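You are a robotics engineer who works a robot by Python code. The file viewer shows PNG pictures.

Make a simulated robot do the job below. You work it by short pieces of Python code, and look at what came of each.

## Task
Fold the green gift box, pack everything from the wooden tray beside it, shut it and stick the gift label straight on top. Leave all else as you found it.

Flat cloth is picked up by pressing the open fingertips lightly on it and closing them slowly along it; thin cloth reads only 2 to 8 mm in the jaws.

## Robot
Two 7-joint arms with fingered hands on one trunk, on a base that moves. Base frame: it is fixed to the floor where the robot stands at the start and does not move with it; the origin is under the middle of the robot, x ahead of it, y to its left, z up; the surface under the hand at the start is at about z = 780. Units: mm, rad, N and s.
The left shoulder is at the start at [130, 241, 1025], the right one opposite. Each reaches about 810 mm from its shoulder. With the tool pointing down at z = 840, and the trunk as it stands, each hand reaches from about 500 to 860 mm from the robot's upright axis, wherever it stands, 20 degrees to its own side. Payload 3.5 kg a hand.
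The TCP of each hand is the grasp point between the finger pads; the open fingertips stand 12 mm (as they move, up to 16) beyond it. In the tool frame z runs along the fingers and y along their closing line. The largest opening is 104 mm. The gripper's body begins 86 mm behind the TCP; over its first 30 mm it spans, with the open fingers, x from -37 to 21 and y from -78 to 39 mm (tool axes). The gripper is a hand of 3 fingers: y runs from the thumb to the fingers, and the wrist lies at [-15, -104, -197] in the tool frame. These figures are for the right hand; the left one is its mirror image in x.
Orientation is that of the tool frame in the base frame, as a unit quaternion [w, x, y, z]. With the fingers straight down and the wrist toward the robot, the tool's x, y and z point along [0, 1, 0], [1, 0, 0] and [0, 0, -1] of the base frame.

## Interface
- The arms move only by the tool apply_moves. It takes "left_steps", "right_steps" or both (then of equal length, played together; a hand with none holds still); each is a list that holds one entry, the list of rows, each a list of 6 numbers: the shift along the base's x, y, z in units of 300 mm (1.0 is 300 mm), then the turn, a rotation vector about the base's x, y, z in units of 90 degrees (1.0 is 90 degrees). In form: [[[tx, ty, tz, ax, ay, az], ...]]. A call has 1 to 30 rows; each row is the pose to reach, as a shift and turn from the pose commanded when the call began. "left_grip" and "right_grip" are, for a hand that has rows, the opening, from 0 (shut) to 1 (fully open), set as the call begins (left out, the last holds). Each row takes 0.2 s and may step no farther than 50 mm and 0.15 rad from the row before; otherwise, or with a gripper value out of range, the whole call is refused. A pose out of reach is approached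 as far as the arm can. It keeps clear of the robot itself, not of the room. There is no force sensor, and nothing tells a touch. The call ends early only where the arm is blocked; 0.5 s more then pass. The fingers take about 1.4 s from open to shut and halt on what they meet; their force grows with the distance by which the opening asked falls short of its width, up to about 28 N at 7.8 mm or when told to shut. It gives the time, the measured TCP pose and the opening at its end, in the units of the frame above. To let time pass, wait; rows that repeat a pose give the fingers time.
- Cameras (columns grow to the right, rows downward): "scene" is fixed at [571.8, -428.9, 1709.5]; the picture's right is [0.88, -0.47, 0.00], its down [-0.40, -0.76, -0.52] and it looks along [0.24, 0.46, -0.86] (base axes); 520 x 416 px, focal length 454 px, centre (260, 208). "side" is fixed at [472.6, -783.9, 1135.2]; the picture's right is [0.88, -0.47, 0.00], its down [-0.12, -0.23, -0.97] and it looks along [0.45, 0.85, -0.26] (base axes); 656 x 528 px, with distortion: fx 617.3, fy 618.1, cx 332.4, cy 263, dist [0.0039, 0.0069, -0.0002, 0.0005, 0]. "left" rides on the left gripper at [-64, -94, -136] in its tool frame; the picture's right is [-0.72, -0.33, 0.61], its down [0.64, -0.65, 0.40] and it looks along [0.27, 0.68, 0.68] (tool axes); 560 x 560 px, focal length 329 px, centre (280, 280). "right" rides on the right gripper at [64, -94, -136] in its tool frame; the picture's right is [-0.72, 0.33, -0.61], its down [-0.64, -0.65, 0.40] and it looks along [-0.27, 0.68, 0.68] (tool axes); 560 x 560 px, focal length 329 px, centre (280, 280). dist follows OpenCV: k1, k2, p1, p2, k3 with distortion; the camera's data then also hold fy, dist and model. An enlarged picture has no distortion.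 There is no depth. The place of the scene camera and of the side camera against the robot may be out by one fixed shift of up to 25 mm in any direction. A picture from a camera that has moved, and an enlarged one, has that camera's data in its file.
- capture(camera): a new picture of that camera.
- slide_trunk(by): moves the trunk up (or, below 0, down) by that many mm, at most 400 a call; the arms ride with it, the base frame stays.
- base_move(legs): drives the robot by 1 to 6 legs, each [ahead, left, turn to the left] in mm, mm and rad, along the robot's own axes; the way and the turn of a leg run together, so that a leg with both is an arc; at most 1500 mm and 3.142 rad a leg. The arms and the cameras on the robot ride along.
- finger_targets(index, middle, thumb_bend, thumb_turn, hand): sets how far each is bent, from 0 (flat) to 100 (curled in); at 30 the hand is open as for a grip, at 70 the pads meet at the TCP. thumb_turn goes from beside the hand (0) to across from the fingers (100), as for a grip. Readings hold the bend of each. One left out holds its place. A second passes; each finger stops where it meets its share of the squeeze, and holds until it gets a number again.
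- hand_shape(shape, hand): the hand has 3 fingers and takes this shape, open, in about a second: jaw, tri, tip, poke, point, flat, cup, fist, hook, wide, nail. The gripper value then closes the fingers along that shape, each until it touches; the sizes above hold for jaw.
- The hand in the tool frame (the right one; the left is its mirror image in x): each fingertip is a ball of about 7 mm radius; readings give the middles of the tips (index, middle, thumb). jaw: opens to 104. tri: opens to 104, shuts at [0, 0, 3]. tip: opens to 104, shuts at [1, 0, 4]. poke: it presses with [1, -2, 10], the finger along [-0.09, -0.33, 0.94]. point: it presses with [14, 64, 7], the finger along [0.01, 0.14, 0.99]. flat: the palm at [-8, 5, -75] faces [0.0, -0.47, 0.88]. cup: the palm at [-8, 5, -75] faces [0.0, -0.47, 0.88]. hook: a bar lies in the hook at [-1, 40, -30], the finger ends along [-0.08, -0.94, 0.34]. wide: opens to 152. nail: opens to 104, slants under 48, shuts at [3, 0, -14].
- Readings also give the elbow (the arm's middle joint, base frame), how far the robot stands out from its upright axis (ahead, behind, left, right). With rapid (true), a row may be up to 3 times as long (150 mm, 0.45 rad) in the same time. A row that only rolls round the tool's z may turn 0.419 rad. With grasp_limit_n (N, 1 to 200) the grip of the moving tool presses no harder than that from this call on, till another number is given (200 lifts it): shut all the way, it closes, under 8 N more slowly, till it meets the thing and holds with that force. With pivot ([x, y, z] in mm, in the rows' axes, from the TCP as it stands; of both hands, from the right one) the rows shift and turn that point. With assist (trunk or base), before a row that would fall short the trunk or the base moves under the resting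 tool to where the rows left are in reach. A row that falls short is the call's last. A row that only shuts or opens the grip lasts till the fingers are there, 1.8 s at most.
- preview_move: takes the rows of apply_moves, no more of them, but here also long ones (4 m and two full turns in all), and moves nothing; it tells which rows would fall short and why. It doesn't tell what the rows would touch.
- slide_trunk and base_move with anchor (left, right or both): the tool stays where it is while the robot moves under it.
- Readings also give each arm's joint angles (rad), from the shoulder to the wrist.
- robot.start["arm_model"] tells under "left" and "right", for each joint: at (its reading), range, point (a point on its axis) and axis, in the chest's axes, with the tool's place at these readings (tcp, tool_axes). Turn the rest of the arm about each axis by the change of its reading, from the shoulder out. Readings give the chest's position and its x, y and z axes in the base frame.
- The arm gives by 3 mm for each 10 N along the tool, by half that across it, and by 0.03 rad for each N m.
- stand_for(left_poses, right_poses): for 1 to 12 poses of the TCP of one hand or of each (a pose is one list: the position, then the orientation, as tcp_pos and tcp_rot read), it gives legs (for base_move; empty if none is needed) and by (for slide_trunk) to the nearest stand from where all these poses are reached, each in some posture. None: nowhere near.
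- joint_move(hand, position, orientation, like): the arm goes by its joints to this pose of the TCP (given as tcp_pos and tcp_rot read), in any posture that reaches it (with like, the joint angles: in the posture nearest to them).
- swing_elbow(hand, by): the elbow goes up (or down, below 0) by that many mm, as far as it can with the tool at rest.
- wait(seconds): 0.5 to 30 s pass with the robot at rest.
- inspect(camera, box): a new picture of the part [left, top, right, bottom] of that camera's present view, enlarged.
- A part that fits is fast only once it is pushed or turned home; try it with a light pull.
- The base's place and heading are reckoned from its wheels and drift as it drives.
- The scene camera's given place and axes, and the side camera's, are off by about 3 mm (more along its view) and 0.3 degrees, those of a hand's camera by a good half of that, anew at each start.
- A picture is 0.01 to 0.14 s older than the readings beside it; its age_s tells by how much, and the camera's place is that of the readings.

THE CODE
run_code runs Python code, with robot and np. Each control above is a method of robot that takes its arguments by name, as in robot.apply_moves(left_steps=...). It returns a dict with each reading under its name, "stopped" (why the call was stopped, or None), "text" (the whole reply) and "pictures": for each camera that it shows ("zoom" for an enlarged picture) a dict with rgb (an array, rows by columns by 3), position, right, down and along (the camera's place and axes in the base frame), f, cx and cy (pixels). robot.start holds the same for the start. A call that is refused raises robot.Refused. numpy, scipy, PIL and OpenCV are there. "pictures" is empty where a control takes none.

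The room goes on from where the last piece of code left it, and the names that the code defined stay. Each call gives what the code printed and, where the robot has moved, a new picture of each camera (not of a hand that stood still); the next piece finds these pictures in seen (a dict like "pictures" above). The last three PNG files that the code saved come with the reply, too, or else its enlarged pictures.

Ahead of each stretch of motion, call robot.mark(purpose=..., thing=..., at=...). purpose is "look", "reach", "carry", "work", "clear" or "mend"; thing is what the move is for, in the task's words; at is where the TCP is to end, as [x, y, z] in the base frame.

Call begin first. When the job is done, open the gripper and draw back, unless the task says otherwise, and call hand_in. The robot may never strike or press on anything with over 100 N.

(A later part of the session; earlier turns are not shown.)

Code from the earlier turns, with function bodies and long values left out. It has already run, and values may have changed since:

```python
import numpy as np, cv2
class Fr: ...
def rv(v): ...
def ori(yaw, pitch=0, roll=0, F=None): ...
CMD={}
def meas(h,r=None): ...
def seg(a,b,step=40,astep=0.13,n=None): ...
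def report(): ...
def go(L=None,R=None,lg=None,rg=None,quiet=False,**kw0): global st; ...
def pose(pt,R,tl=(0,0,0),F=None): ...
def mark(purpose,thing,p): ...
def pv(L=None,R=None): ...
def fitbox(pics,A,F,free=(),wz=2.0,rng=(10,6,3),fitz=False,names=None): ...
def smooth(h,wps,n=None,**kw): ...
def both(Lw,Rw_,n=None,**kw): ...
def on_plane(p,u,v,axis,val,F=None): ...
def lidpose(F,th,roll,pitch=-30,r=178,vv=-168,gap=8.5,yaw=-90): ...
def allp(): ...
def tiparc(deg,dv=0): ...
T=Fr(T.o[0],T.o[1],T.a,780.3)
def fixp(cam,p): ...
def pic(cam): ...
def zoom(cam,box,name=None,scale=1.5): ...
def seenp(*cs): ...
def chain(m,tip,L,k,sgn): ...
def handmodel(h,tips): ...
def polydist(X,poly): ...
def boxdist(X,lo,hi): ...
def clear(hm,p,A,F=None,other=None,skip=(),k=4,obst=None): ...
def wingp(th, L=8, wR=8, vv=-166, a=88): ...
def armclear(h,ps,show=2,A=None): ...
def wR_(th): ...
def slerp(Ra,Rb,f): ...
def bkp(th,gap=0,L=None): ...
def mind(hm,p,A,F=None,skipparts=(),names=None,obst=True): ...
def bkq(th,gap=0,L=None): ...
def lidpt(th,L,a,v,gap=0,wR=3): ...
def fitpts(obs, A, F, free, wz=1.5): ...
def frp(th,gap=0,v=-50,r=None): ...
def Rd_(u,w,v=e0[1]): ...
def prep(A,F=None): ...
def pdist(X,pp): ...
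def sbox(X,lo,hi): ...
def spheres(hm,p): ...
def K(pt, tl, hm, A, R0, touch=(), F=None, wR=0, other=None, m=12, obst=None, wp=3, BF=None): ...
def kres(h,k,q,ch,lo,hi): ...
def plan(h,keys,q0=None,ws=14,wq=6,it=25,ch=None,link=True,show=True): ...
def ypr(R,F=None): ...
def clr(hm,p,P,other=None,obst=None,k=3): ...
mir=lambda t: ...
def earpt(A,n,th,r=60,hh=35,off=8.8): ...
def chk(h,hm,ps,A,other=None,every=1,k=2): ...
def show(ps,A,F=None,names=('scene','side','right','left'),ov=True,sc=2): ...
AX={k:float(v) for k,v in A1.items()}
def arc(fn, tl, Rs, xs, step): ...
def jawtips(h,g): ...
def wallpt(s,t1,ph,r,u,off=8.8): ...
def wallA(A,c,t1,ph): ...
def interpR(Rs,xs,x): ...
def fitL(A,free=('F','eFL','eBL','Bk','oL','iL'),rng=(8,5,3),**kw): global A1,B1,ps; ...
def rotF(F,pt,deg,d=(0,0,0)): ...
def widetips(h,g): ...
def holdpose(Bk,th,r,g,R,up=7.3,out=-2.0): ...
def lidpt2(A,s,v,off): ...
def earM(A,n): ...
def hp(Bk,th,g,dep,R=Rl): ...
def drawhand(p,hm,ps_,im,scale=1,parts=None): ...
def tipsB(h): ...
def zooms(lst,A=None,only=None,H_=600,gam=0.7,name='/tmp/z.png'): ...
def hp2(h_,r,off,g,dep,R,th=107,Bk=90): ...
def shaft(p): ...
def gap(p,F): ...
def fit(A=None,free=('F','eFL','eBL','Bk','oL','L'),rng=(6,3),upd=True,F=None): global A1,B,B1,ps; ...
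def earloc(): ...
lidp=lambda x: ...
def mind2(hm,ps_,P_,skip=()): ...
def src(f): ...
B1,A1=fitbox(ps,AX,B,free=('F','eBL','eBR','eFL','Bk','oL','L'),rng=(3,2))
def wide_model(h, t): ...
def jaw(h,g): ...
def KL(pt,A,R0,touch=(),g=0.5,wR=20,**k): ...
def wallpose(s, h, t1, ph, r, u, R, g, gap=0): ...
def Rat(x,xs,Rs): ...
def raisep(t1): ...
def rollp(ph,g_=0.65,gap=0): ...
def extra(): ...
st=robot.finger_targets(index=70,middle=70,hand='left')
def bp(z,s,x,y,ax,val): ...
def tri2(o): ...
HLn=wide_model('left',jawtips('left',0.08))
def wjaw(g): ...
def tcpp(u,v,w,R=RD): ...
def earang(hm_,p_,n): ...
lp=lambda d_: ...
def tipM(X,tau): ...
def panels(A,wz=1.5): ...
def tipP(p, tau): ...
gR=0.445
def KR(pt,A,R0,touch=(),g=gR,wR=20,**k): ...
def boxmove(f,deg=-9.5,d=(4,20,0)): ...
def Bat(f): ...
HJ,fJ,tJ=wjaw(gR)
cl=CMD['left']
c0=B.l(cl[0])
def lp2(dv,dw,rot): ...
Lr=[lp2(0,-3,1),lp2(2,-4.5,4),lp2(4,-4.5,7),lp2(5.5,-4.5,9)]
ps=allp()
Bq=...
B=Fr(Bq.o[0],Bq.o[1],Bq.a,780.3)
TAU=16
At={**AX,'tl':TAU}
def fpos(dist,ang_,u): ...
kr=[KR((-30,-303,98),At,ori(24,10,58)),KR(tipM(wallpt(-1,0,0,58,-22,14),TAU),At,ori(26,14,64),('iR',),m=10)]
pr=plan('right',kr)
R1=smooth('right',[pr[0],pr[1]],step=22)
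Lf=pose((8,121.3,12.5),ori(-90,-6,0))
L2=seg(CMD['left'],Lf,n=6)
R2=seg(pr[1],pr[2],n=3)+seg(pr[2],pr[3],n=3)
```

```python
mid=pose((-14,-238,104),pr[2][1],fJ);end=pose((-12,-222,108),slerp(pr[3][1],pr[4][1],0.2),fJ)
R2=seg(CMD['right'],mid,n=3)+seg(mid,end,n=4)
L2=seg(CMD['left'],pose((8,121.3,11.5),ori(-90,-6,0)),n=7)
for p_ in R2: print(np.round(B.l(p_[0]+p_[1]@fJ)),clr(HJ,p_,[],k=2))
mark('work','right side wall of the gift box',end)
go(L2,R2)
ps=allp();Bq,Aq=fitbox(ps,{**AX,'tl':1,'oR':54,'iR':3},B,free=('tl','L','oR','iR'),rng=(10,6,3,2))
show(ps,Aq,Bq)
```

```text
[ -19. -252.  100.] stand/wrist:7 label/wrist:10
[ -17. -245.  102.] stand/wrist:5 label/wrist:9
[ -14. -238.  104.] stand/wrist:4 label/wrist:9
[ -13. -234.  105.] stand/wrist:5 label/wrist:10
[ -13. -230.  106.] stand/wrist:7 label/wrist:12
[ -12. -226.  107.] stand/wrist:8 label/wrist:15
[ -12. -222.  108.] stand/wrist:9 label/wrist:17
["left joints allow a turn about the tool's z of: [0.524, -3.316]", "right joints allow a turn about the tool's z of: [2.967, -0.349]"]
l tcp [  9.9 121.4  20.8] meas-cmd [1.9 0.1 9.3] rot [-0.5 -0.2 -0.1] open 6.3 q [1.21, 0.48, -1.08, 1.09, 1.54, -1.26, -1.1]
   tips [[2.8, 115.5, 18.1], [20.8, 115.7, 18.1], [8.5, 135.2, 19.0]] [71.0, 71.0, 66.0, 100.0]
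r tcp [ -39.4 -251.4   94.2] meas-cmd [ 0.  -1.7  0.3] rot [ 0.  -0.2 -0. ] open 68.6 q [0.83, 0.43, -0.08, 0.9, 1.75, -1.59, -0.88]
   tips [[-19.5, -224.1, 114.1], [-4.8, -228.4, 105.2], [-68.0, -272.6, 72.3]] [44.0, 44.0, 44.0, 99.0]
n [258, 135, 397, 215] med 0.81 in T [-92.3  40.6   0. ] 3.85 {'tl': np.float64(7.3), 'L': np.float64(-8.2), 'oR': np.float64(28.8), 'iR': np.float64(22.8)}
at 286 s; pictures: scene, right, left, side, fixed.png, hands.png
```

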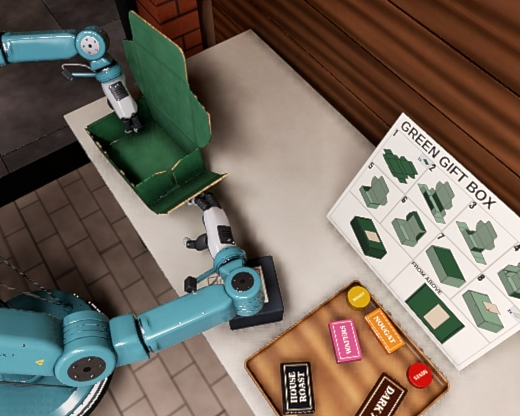

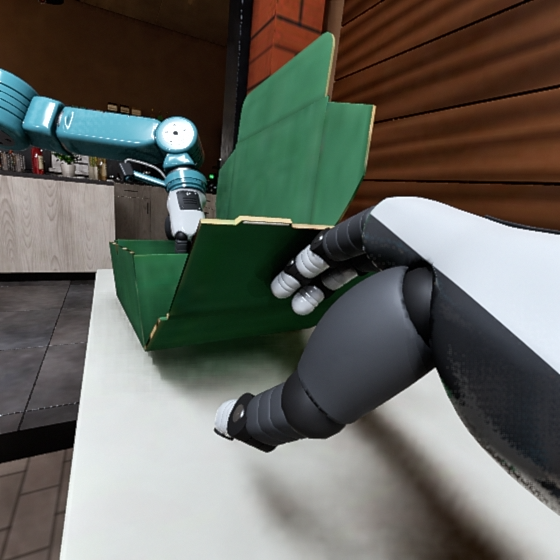

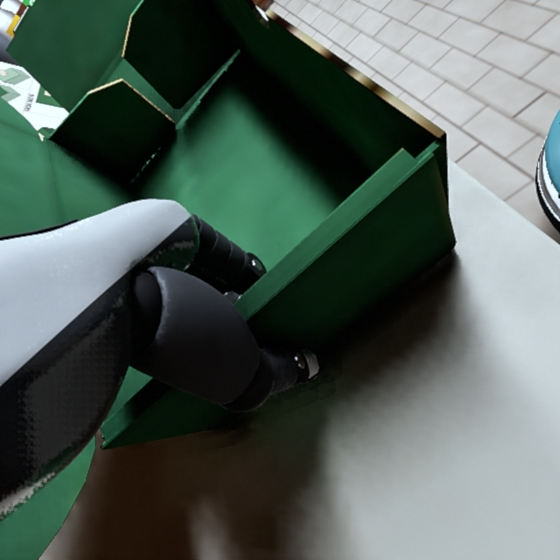

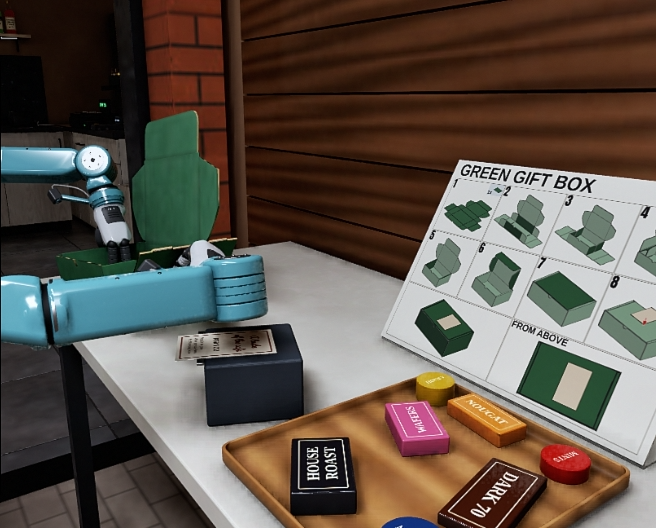

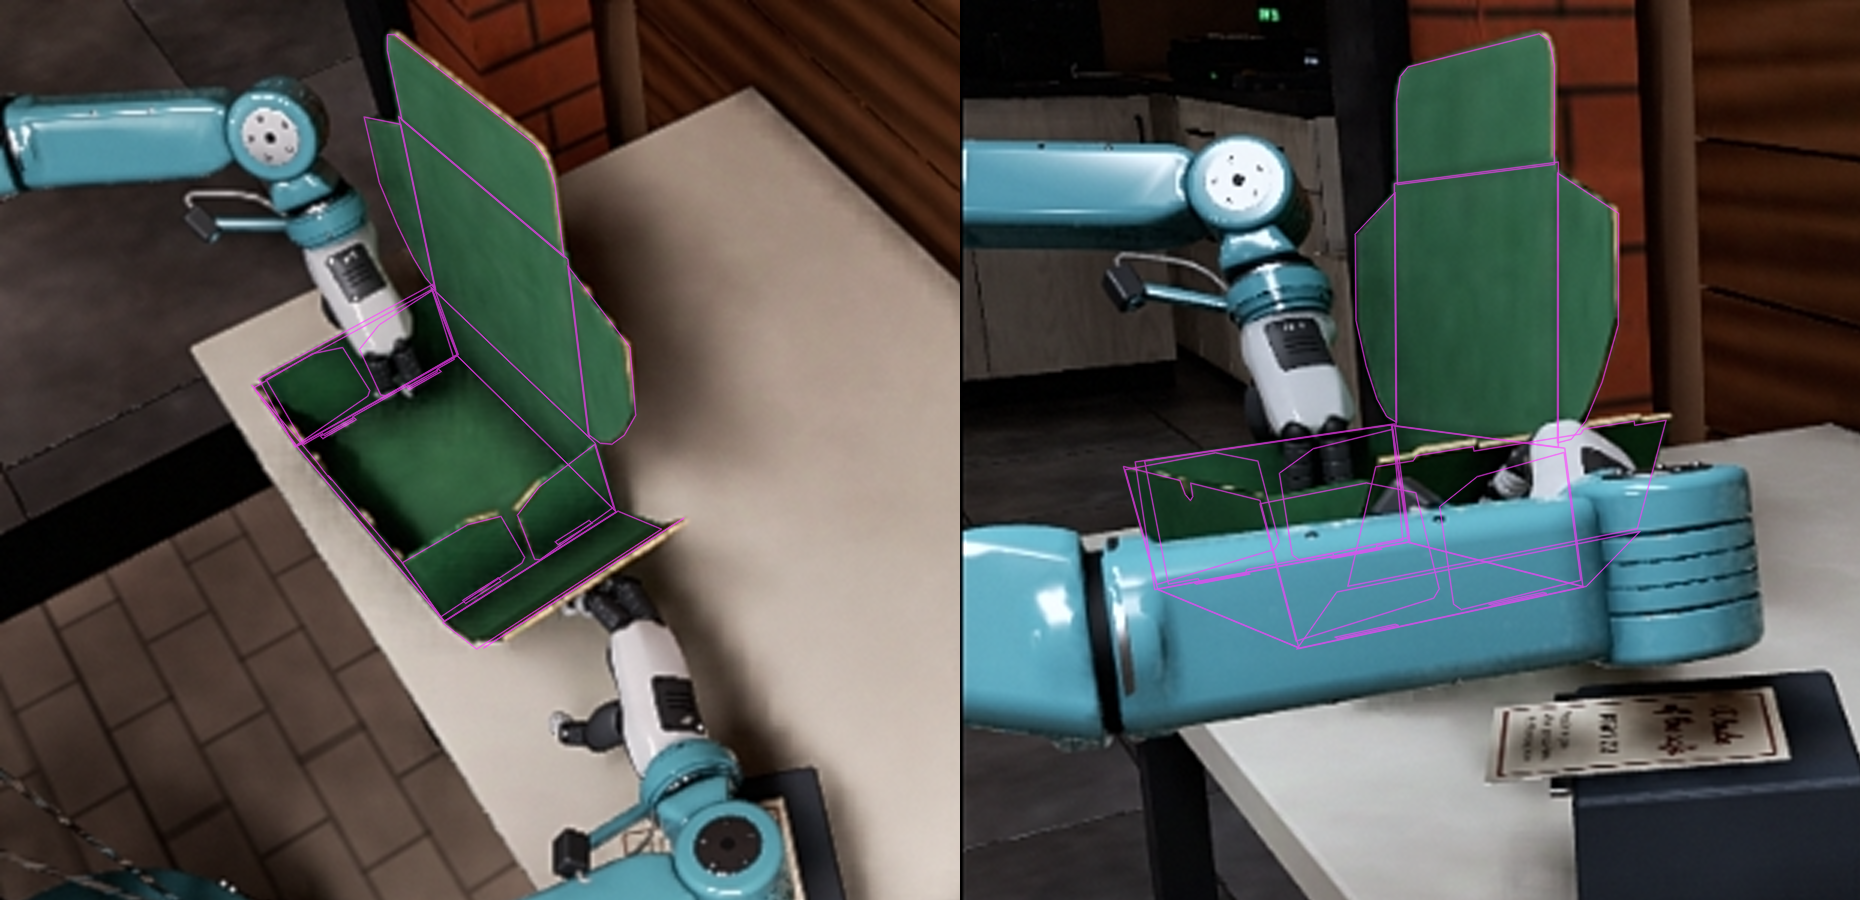

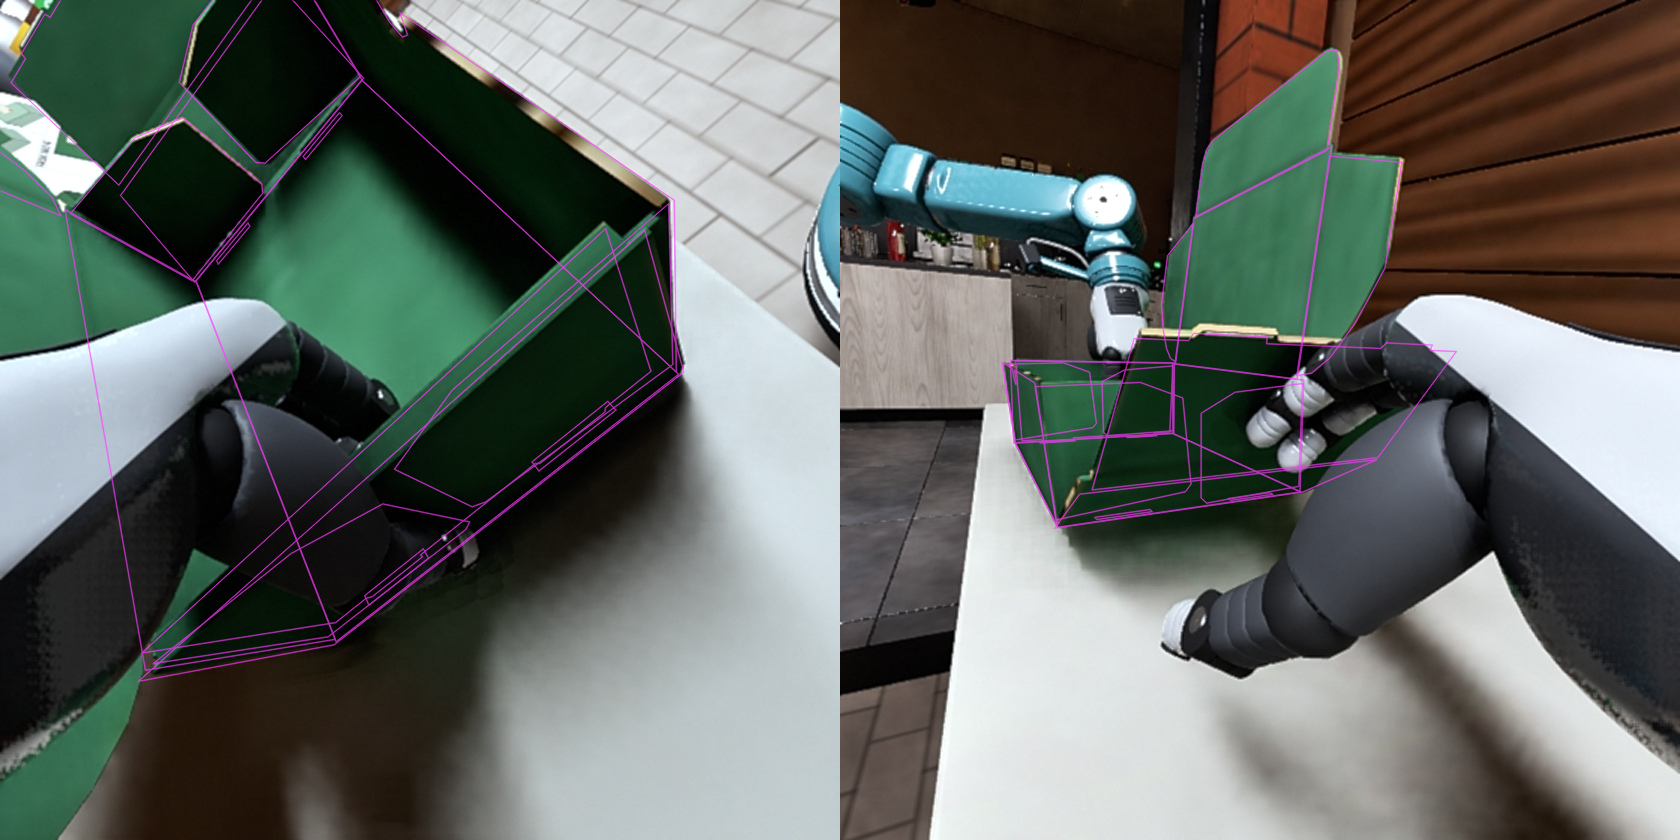

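```python
import inspect as _i
print(AX)
report()
```

```text
{'F': 83.5, 'Bk': 91, 'L': -8.5, 'eBR': 87, 'eBL': 90, 'eFR': 86, 'eFL': 90, 'oL': 90, 'sL': 82, 'iL': 98, 'oR': 0, 'sR': 0, 'iR': 0}
l tcp [  9.9 121.4  20.8] meas-cmd [1.9 0.1 9.3] rot [-0.5 -0.2 -0.1] open 6.3 q [1.21, 0.48, -1.08, 1.09, 1.54, -1.26, -1.1]
   tips [[2.8, 115.5, 18.1], [20.8, 115.7, 18.1], [8.5, 135.2, 19.0]] [71.0, 71.0, 66.0, 100.0]
r tcp [ -39.4 -251.4   94.2] meas-cmd [ 0.  -1.7  0.3] rot [ 0.  -0.2 -0. ] open 68.6 q [0.83, 0.43, -0.08, 0.9, 1.75, -1.59, -0.88]
   tips [[-19.5, -224.1, 114.1], [-4.8, -228.4, 105.2], [-68.0, -272.6, 72.3]] [44.0, 44.0, 44.0, 99.0]
at 286 s; pictures: none, as the robot has not moved
```

```python
ps=allp();print(A1)
show(ps,A1,B,ov=False)
```

```text
{'F': np.float64(83.32585957332509), 'Bk': np.float64(92.775250162566), 'L': np.float64(-9.935713204241289), 'eBR': np.float64(981.1205881404599), 'eBL': 90, 'eFR': np.float64(85.9037147286975), 'eFL': 90, 'oL': 90, 'sL': 82, 'iL': 98, 'oR': 0, 'sR': 0, 'iR': 0}
at 286 s; pictures: fixed.png, hands.png
```

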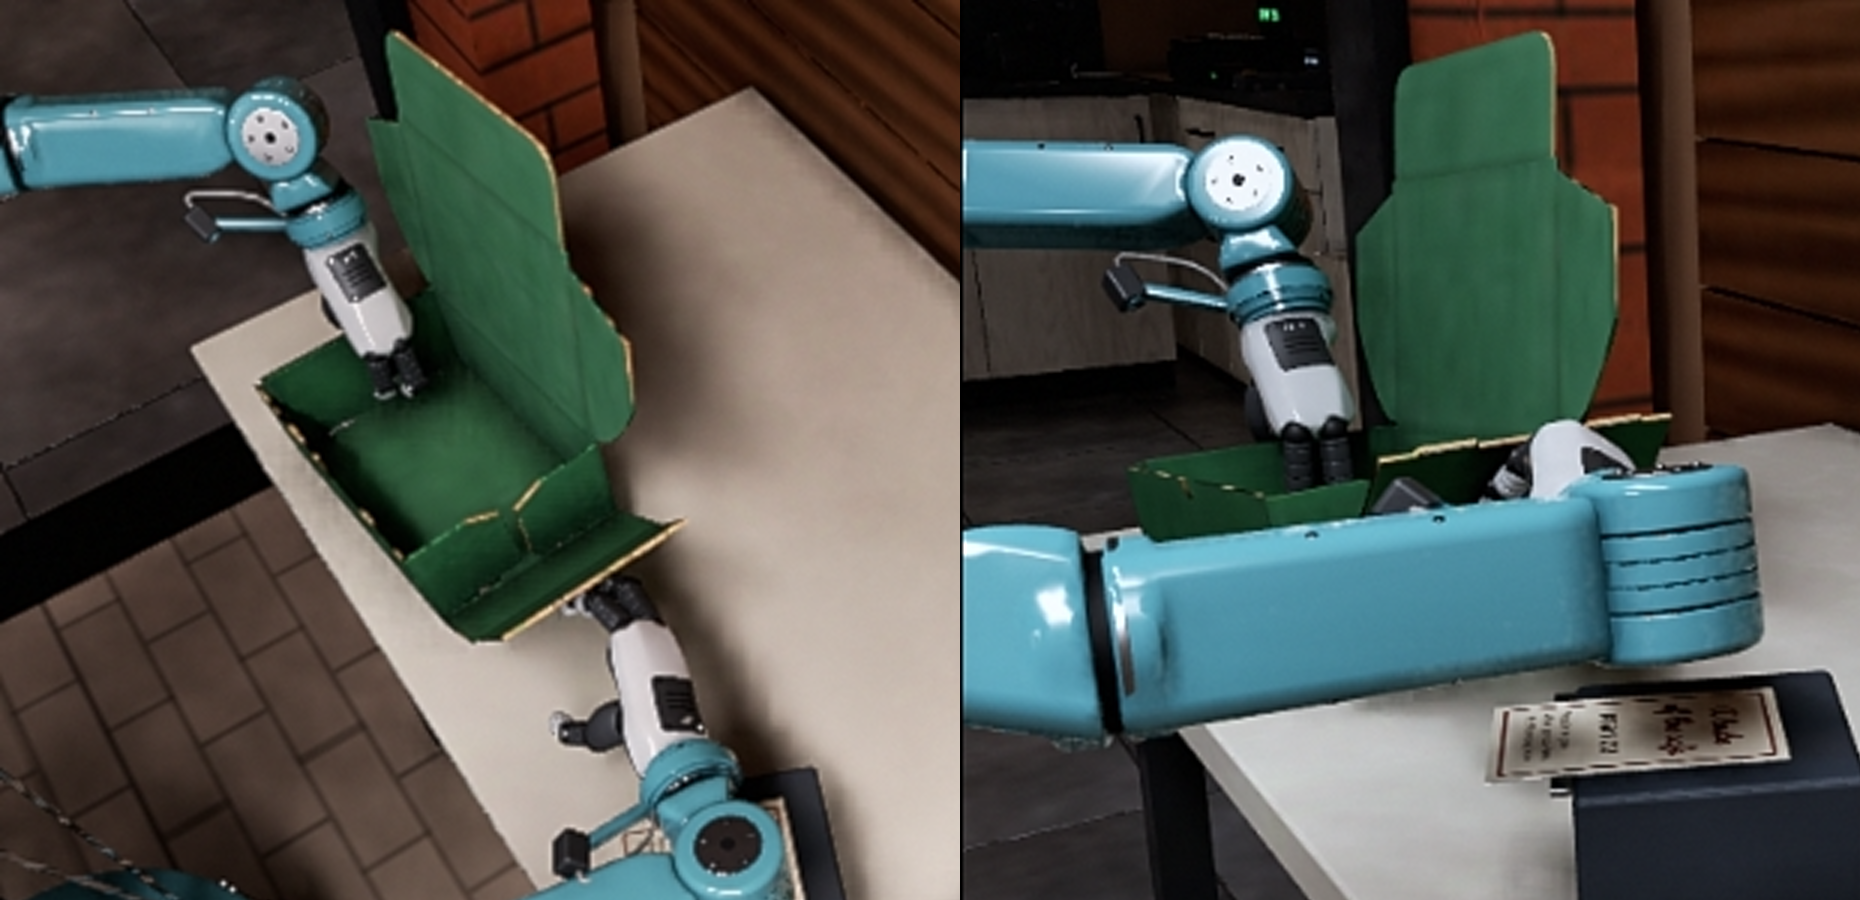

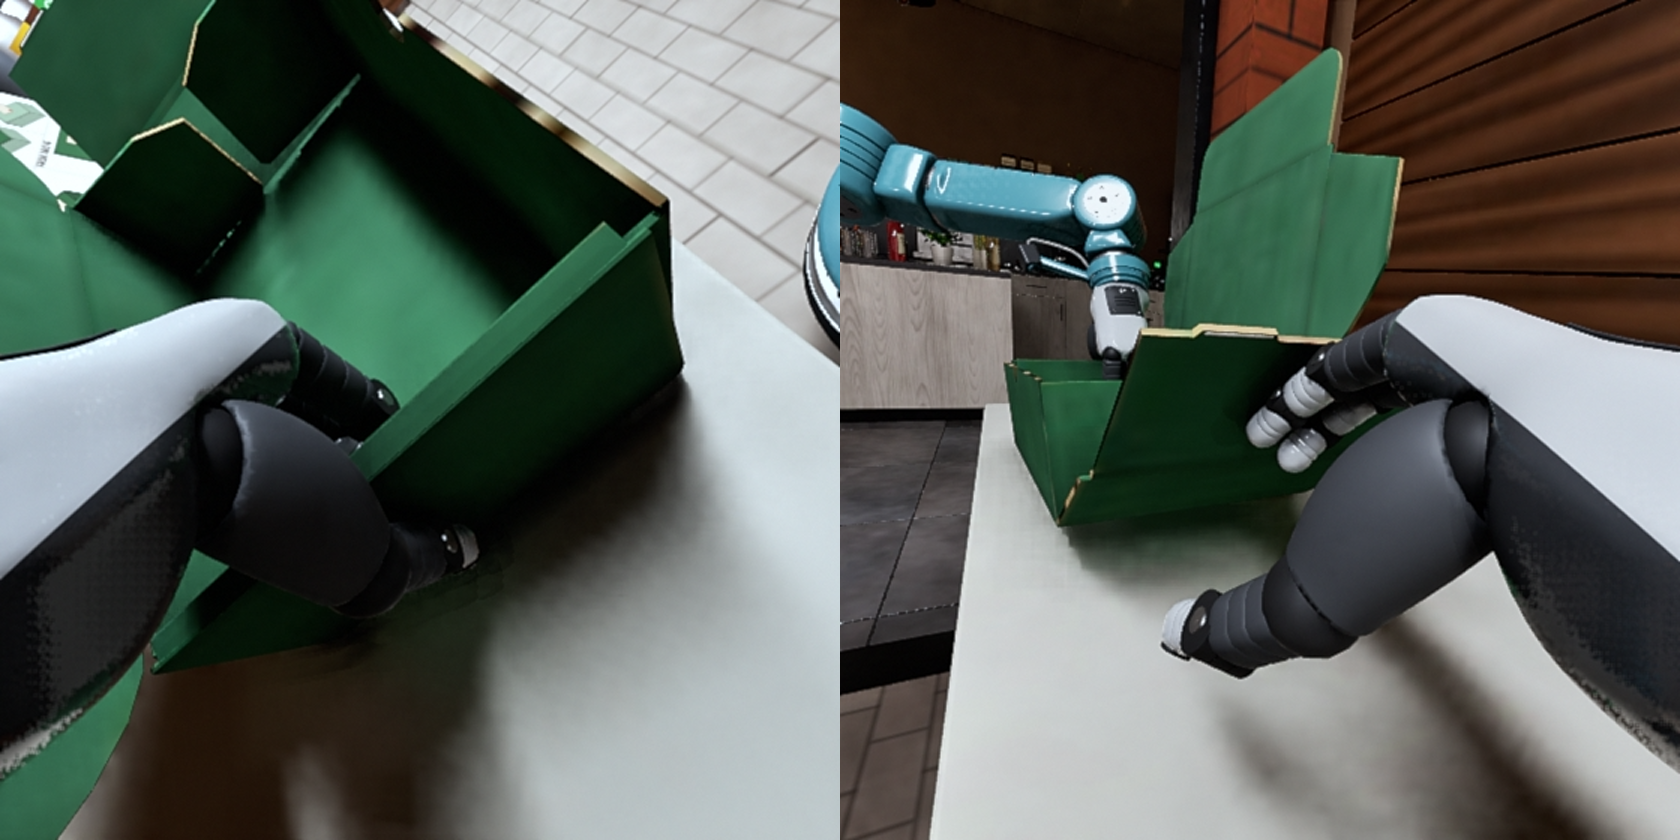

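```python
for i,p in enumerate(pr):
    print(i,np.round(B.l(p[0])),'finger',np.round(B.l(p[0]+p[1]@fJ)),ypr(p[1]))
print(np.round(B.l(CMD['right'][0]+CMD['right'][1]@fJ)),ypr(CMD['right'][1]), B.o, np.degrees(B.a), T.l(B.o))
for t1,ph in [(45,20),(68,20),(68,0),(90,0),(90,20),(90,45)]:
    print(t1,ph,np.round(wallpt(-1,t1,ph,45,-12)))
```

```text
0 [ -67. -320.  103.] finger [ -30. -303.   98.] [19, 1, 58]
1 [ -58. -280.   96.] finger [ -22. -259.   98.] [22, 10, 62]
2 [ -45. -274.  101.] finger [ -12. -250.  108.] [29, 19, 57]
3 [ -41. -259.   89.] finger [ -12. -232.  101.] [39, 27, 46]
4 [ -34. -220.  111.] finger [ -12. -192.  131.] [49, 39, 38]
5 [ -27. -168.  121.] finger [ -12. -138.  145.] [62, 46, 25]
6 [ -12. -125.  106.] finger [ -2. -94. 131.] [75, 47, 10]
7 [  -8. -109.   78.] finger [ -2. -71.  95.] [85, 34, 0]
8 [  -7. -115.   50.] finger [ -2. -74.  55.] [87, 17, 0]
9 [  -5. -123.   30.] finger [ -1. -82.  27.] [89, 5, 0]
[ -12. -222.  108.] [41, 29, 45] [650.63459028 314.16273966 780.3       ] 11.169893349200533 [-91.579539   39.3812614   0.       ]
45 20 [ -12. -215.  100.]
68 20 [ -12. -169.  126.]
68 0 [ -12. -185.  120.]
90 0 [ -12. -136.  132.]
90 20 [ -12. -119.  133.]
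90 45 [ -12. -100.  125.]
at 286 s; pictures: none, as the robot has not moved
```

```python
Lw=[pose((8,120.5,12.5),ori(-90,-12,0))]
Rw=[pose((-12,-200,124),Rat(0.8,[0,1],[CMD['right'][1],pr[4][1]]),fJ),pose((-12,-168,136),Rat(0.5,[0,1],[pr[4][1],pr[5][1]]),fJ)]
L_,R_=both(Lw,Rw,step=12)
print(len(L_),pv(L_,R_))
chk('right',HJ,R_,wallA(AX,'R',70,20),every=2)
mark('work','right side wall of the gift box',R_[-1])
go(L_,R_)
ps=allp();B1,A1=fitbox(ps,{**wallA(AX,'R',68,20),'tl':2},B,free=('tl','oR','iR','F','Bk','L'),rng=(10,6,3))
show(ps,A1,B1)
```

```text
6 ok
  r 0 [ -38. -244.   97.] stand/wrist:9 label/wrist:16
  r 2 [ -35. -224.  106.] stand/wrist:9 label/wrist:15
  r 4 [ -32. -202.  112.] iR/idx3:7 stand/wrist:12
  r 5 [ -31. -197.  114.] iR/idx3:2 stand/wrist:13
["left joints allow a turn about the tool's z of: [0.524, -3.142]", "right joints allow a turn about the tool's z of: [3.491, -0.349]"]
l tcp [  9.8 119.5  20. ] meas-cmd [ 1.8 -1.   7.5] rot [-0.4 -0.1  0. ] open 6.3 q [1.25, 0.45, -1.14, 1.09, 1.46, -1.29, -1.01]
   tips [[2.7, 113.9, 16.7], [20.7, 114.2, 16.7], [8.9, 131.3, 20.2]] [71.0, 71.0, 66.0, 100.0]
r tcp [ -31.6 -196.7  115.4] meas-cmd [-0.7  0.7  1.8] rot [-0.1 -0.2  0.1] open 67.7 q [0.85, 0.32, -0.08, 0.94, 1.78, -1.6, -1.11]
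   tips [[-20.0, -167.2, 143.1], [-4.5, -171.0, 136.6], [-50.2, -219.2, 85.5]] [44.0, 44.0, 44.0, 99.0]
n [263, 179, 402, 221] med 1.02 in T [-92.5  41.5   0. ] 3.59 {'tl': np.float64(-0.3), 'oR': np.float64(78.1), 'iR': np.float64(-11.9), 'F': np.float64(85.3), 'Bk': np.float64(91.4), 'L': np.float64(-8.9)}
at 288 s; pictures: scene, right, left, side, fixed.png, hands.png
```

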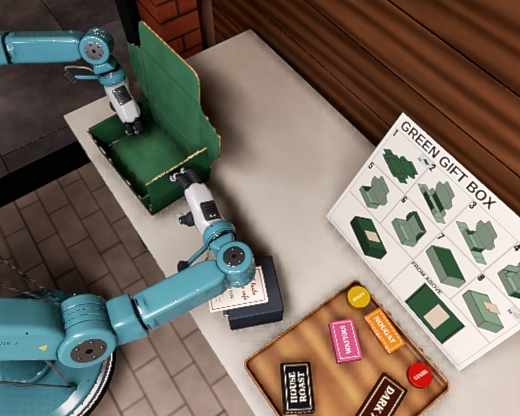

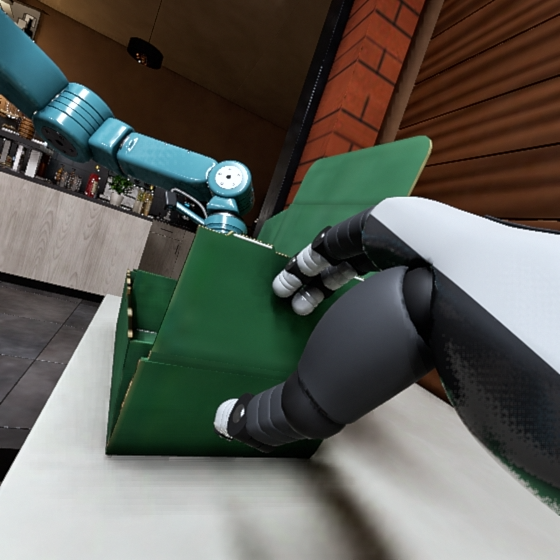

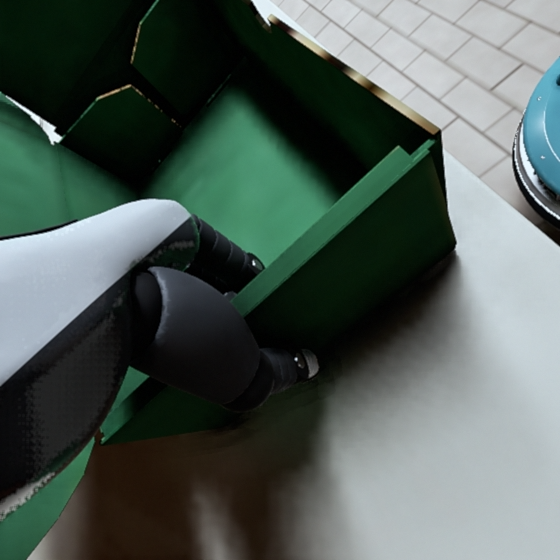

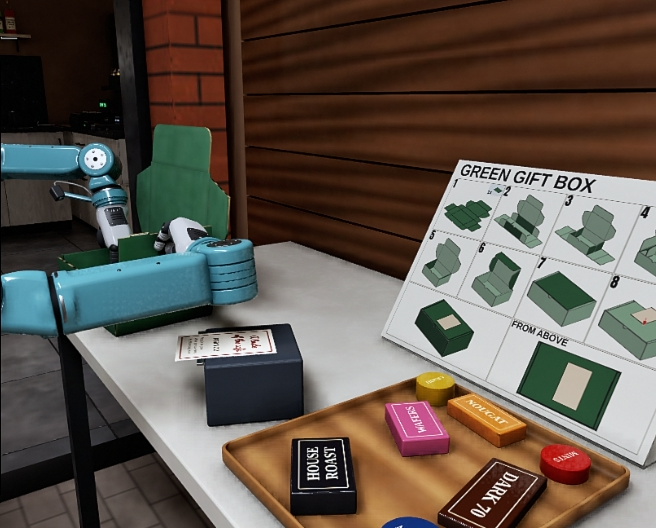

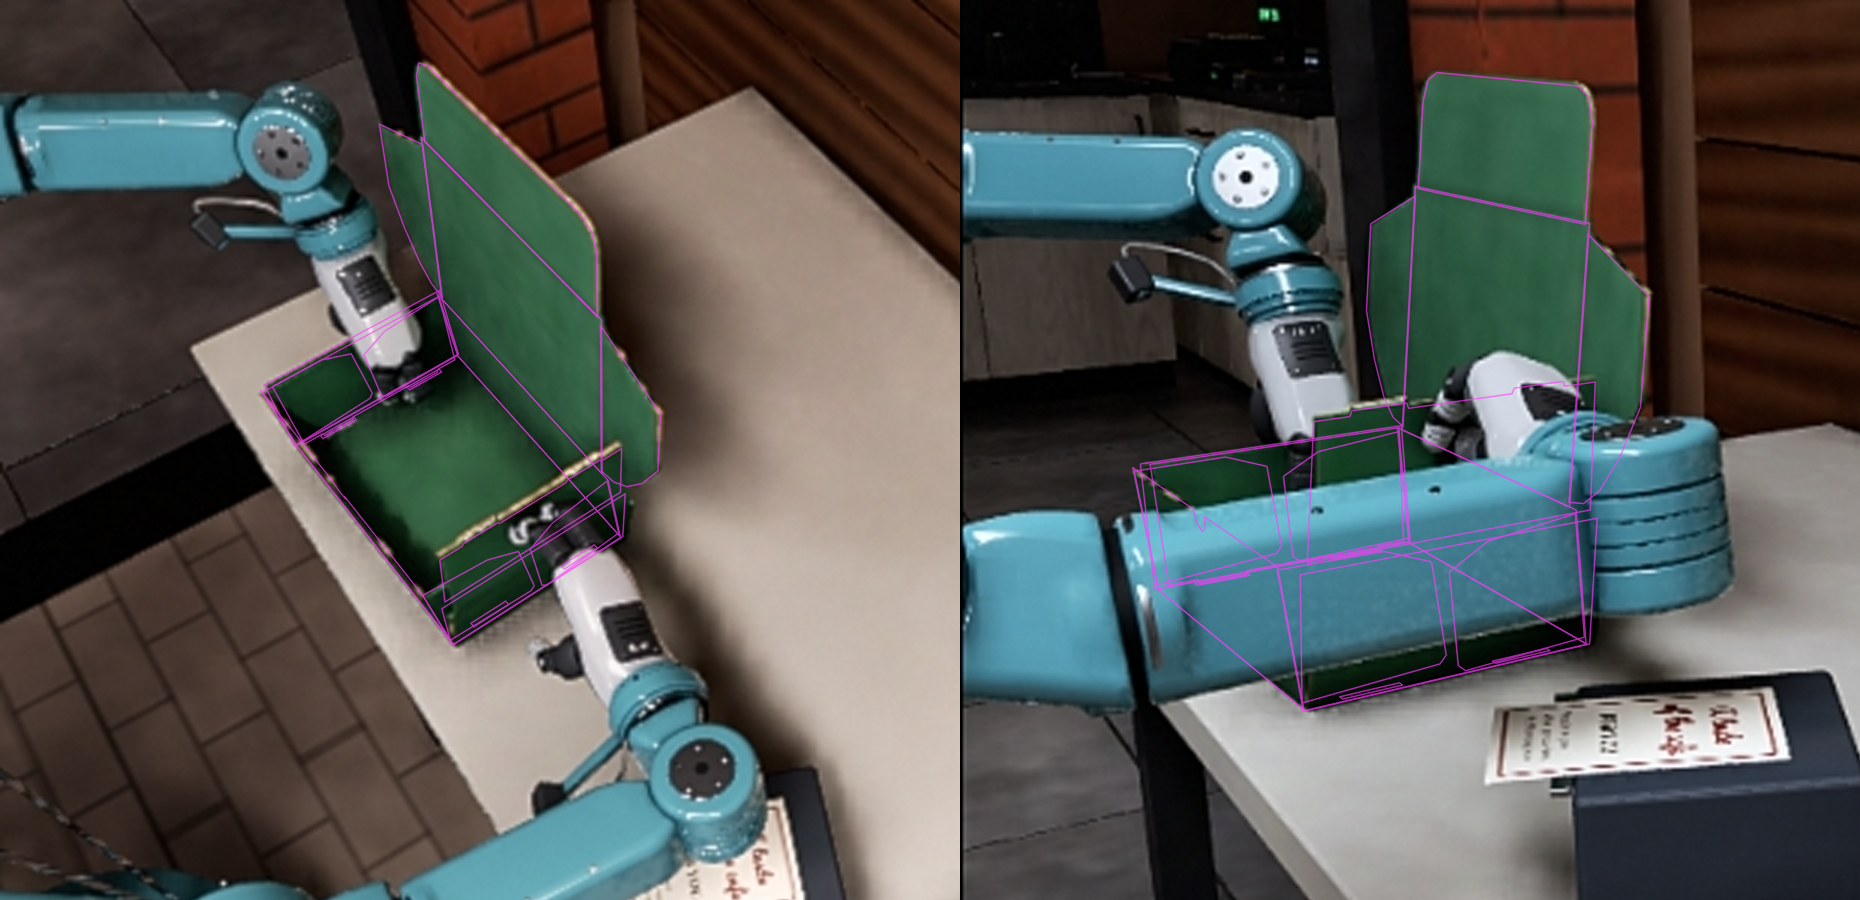

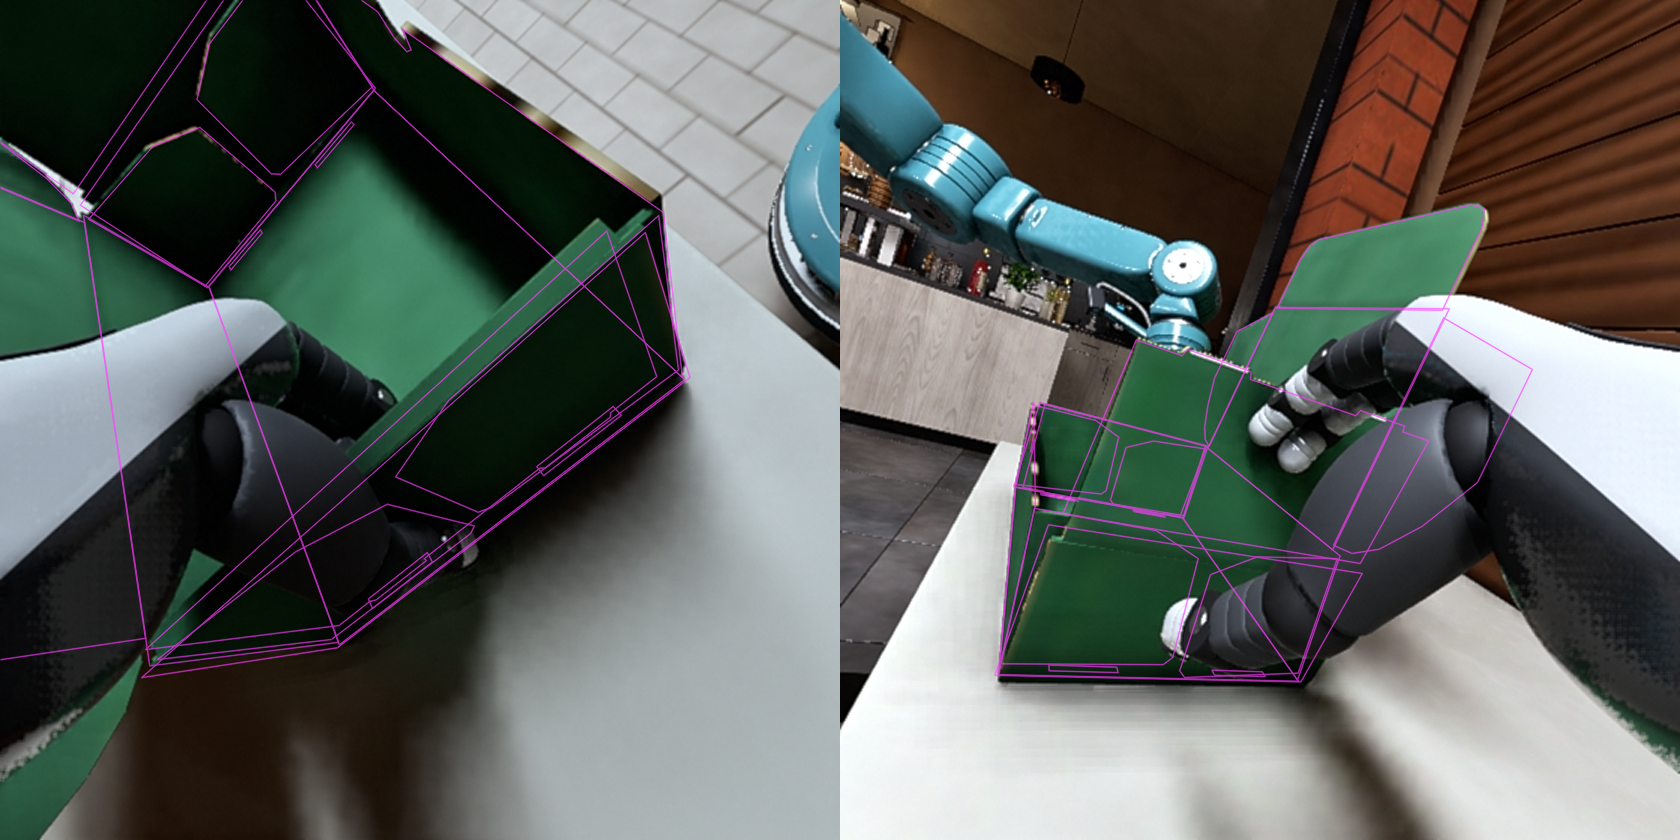

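```python
B=Fr(B1.o[0],B1.o[1],B1.a,780.3);AX['F']=85
phs=[0,45,90,130,178];Rs=[pr[i][1] for i in(5,6,7,8,9)]
def wpR(ph,r,u,t1=90,gap=0): return wallpose(-1,'right',t1,ph,r,u,Rat(ph,phs,Rs),0.65,gap)
Rw=[wpR(8,55,-11,88),wpR(25,54,-8),wpR(45,53,-5),wpR(62,53,-3)]
for p in Rw: print(np.round(B.l(p[0]+p[1]@fJ)),ypr(p[1]))
R_=smooth('right',Rw,step=11)
print(len(R_),pv(None,R_))
oLn=spheres(HLn,meas('left'))
for p,ph in zip(Rw,(8,25,45,62)): print(clr(HJ,p,prep(wallA(AX,'R',90,ph)),oLn,k=4))
mark('work','right inner wall of the gift box',R_[-1])
go(None,R_)
ps=allp();B1,A1=fitbox(ps,{**wallA(AX,'R',90,62),'tl':1},B,free=('tl','oR','iR','F','Bk','L'),rng=(10,6,3))
show(ps,A1,B1)
```

```text
[ -11. -134.  143.] [64, 46, 23]
[  -8. -111.  140.] [69, 47, 17]
[ -5. -94. 131.] [75, 47, 10]
[ -3. -82. 120.] [80, 42, 6]
10 ok
iR/idx3:5 label/wrist:18 stand/wrist:18 oR/th3:49
iR/idx3:-0 stand/wrist:18 label/wrist:18 oR/th3:28
iR/mid3:0 oR/th3:12 stand/wrist:14 eFR/th3:15
iR/mid3:0 oR/th3:6 eFR/th3:9 eBR/th3:17
["right joints allow a turn about the tool's z of: [4.014, -0.524]"]
l tcp [ 10.2 117.3  20. ] meas-cmd [ 1.8 -1.   7.5] rot [-0.4 -0.2 -0. ] open 6.3 q [1.25, 0.45, -1.14, 1.09, 1.46, -1.29, -1.01]
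   tips [[3.2, 111.6, 16.7], [21.2, 112.0, 16.7], [9.3, 129.1, 20.2]] [71.0, 71.0, 66.0, 100.0]
r tcp [  -9.3 -115.7   98.3] meas-cmd [1.8 0.2 0.9] rot [ 0.4 -0.1  0.1] open 68.2 q [0.89, 0.18, -0.18, 0.96, 1.64, -1.51, -1.39]
   tips [[-9.7, -82.2, 123.6], [7.3, -84.5, 122.7], [-15.4, -143.6, 67.7]] [44.0, 44.0, 44.0, 99.0]
n [175, 117, 401, 198] med 1.01 in T [-93.5  40.6  -0. ] 3.74 {'tl': np.float64(-0.4), 'oR': np.float64(87.0), 'iR': np.float64(32.7), 'F': np.float64(86.2), 'Bk': np.float64(89.5), 'L': np.float64(-6.5)}
at 291 s; pictures: scene, right, side, fixed.png, hands.png
```

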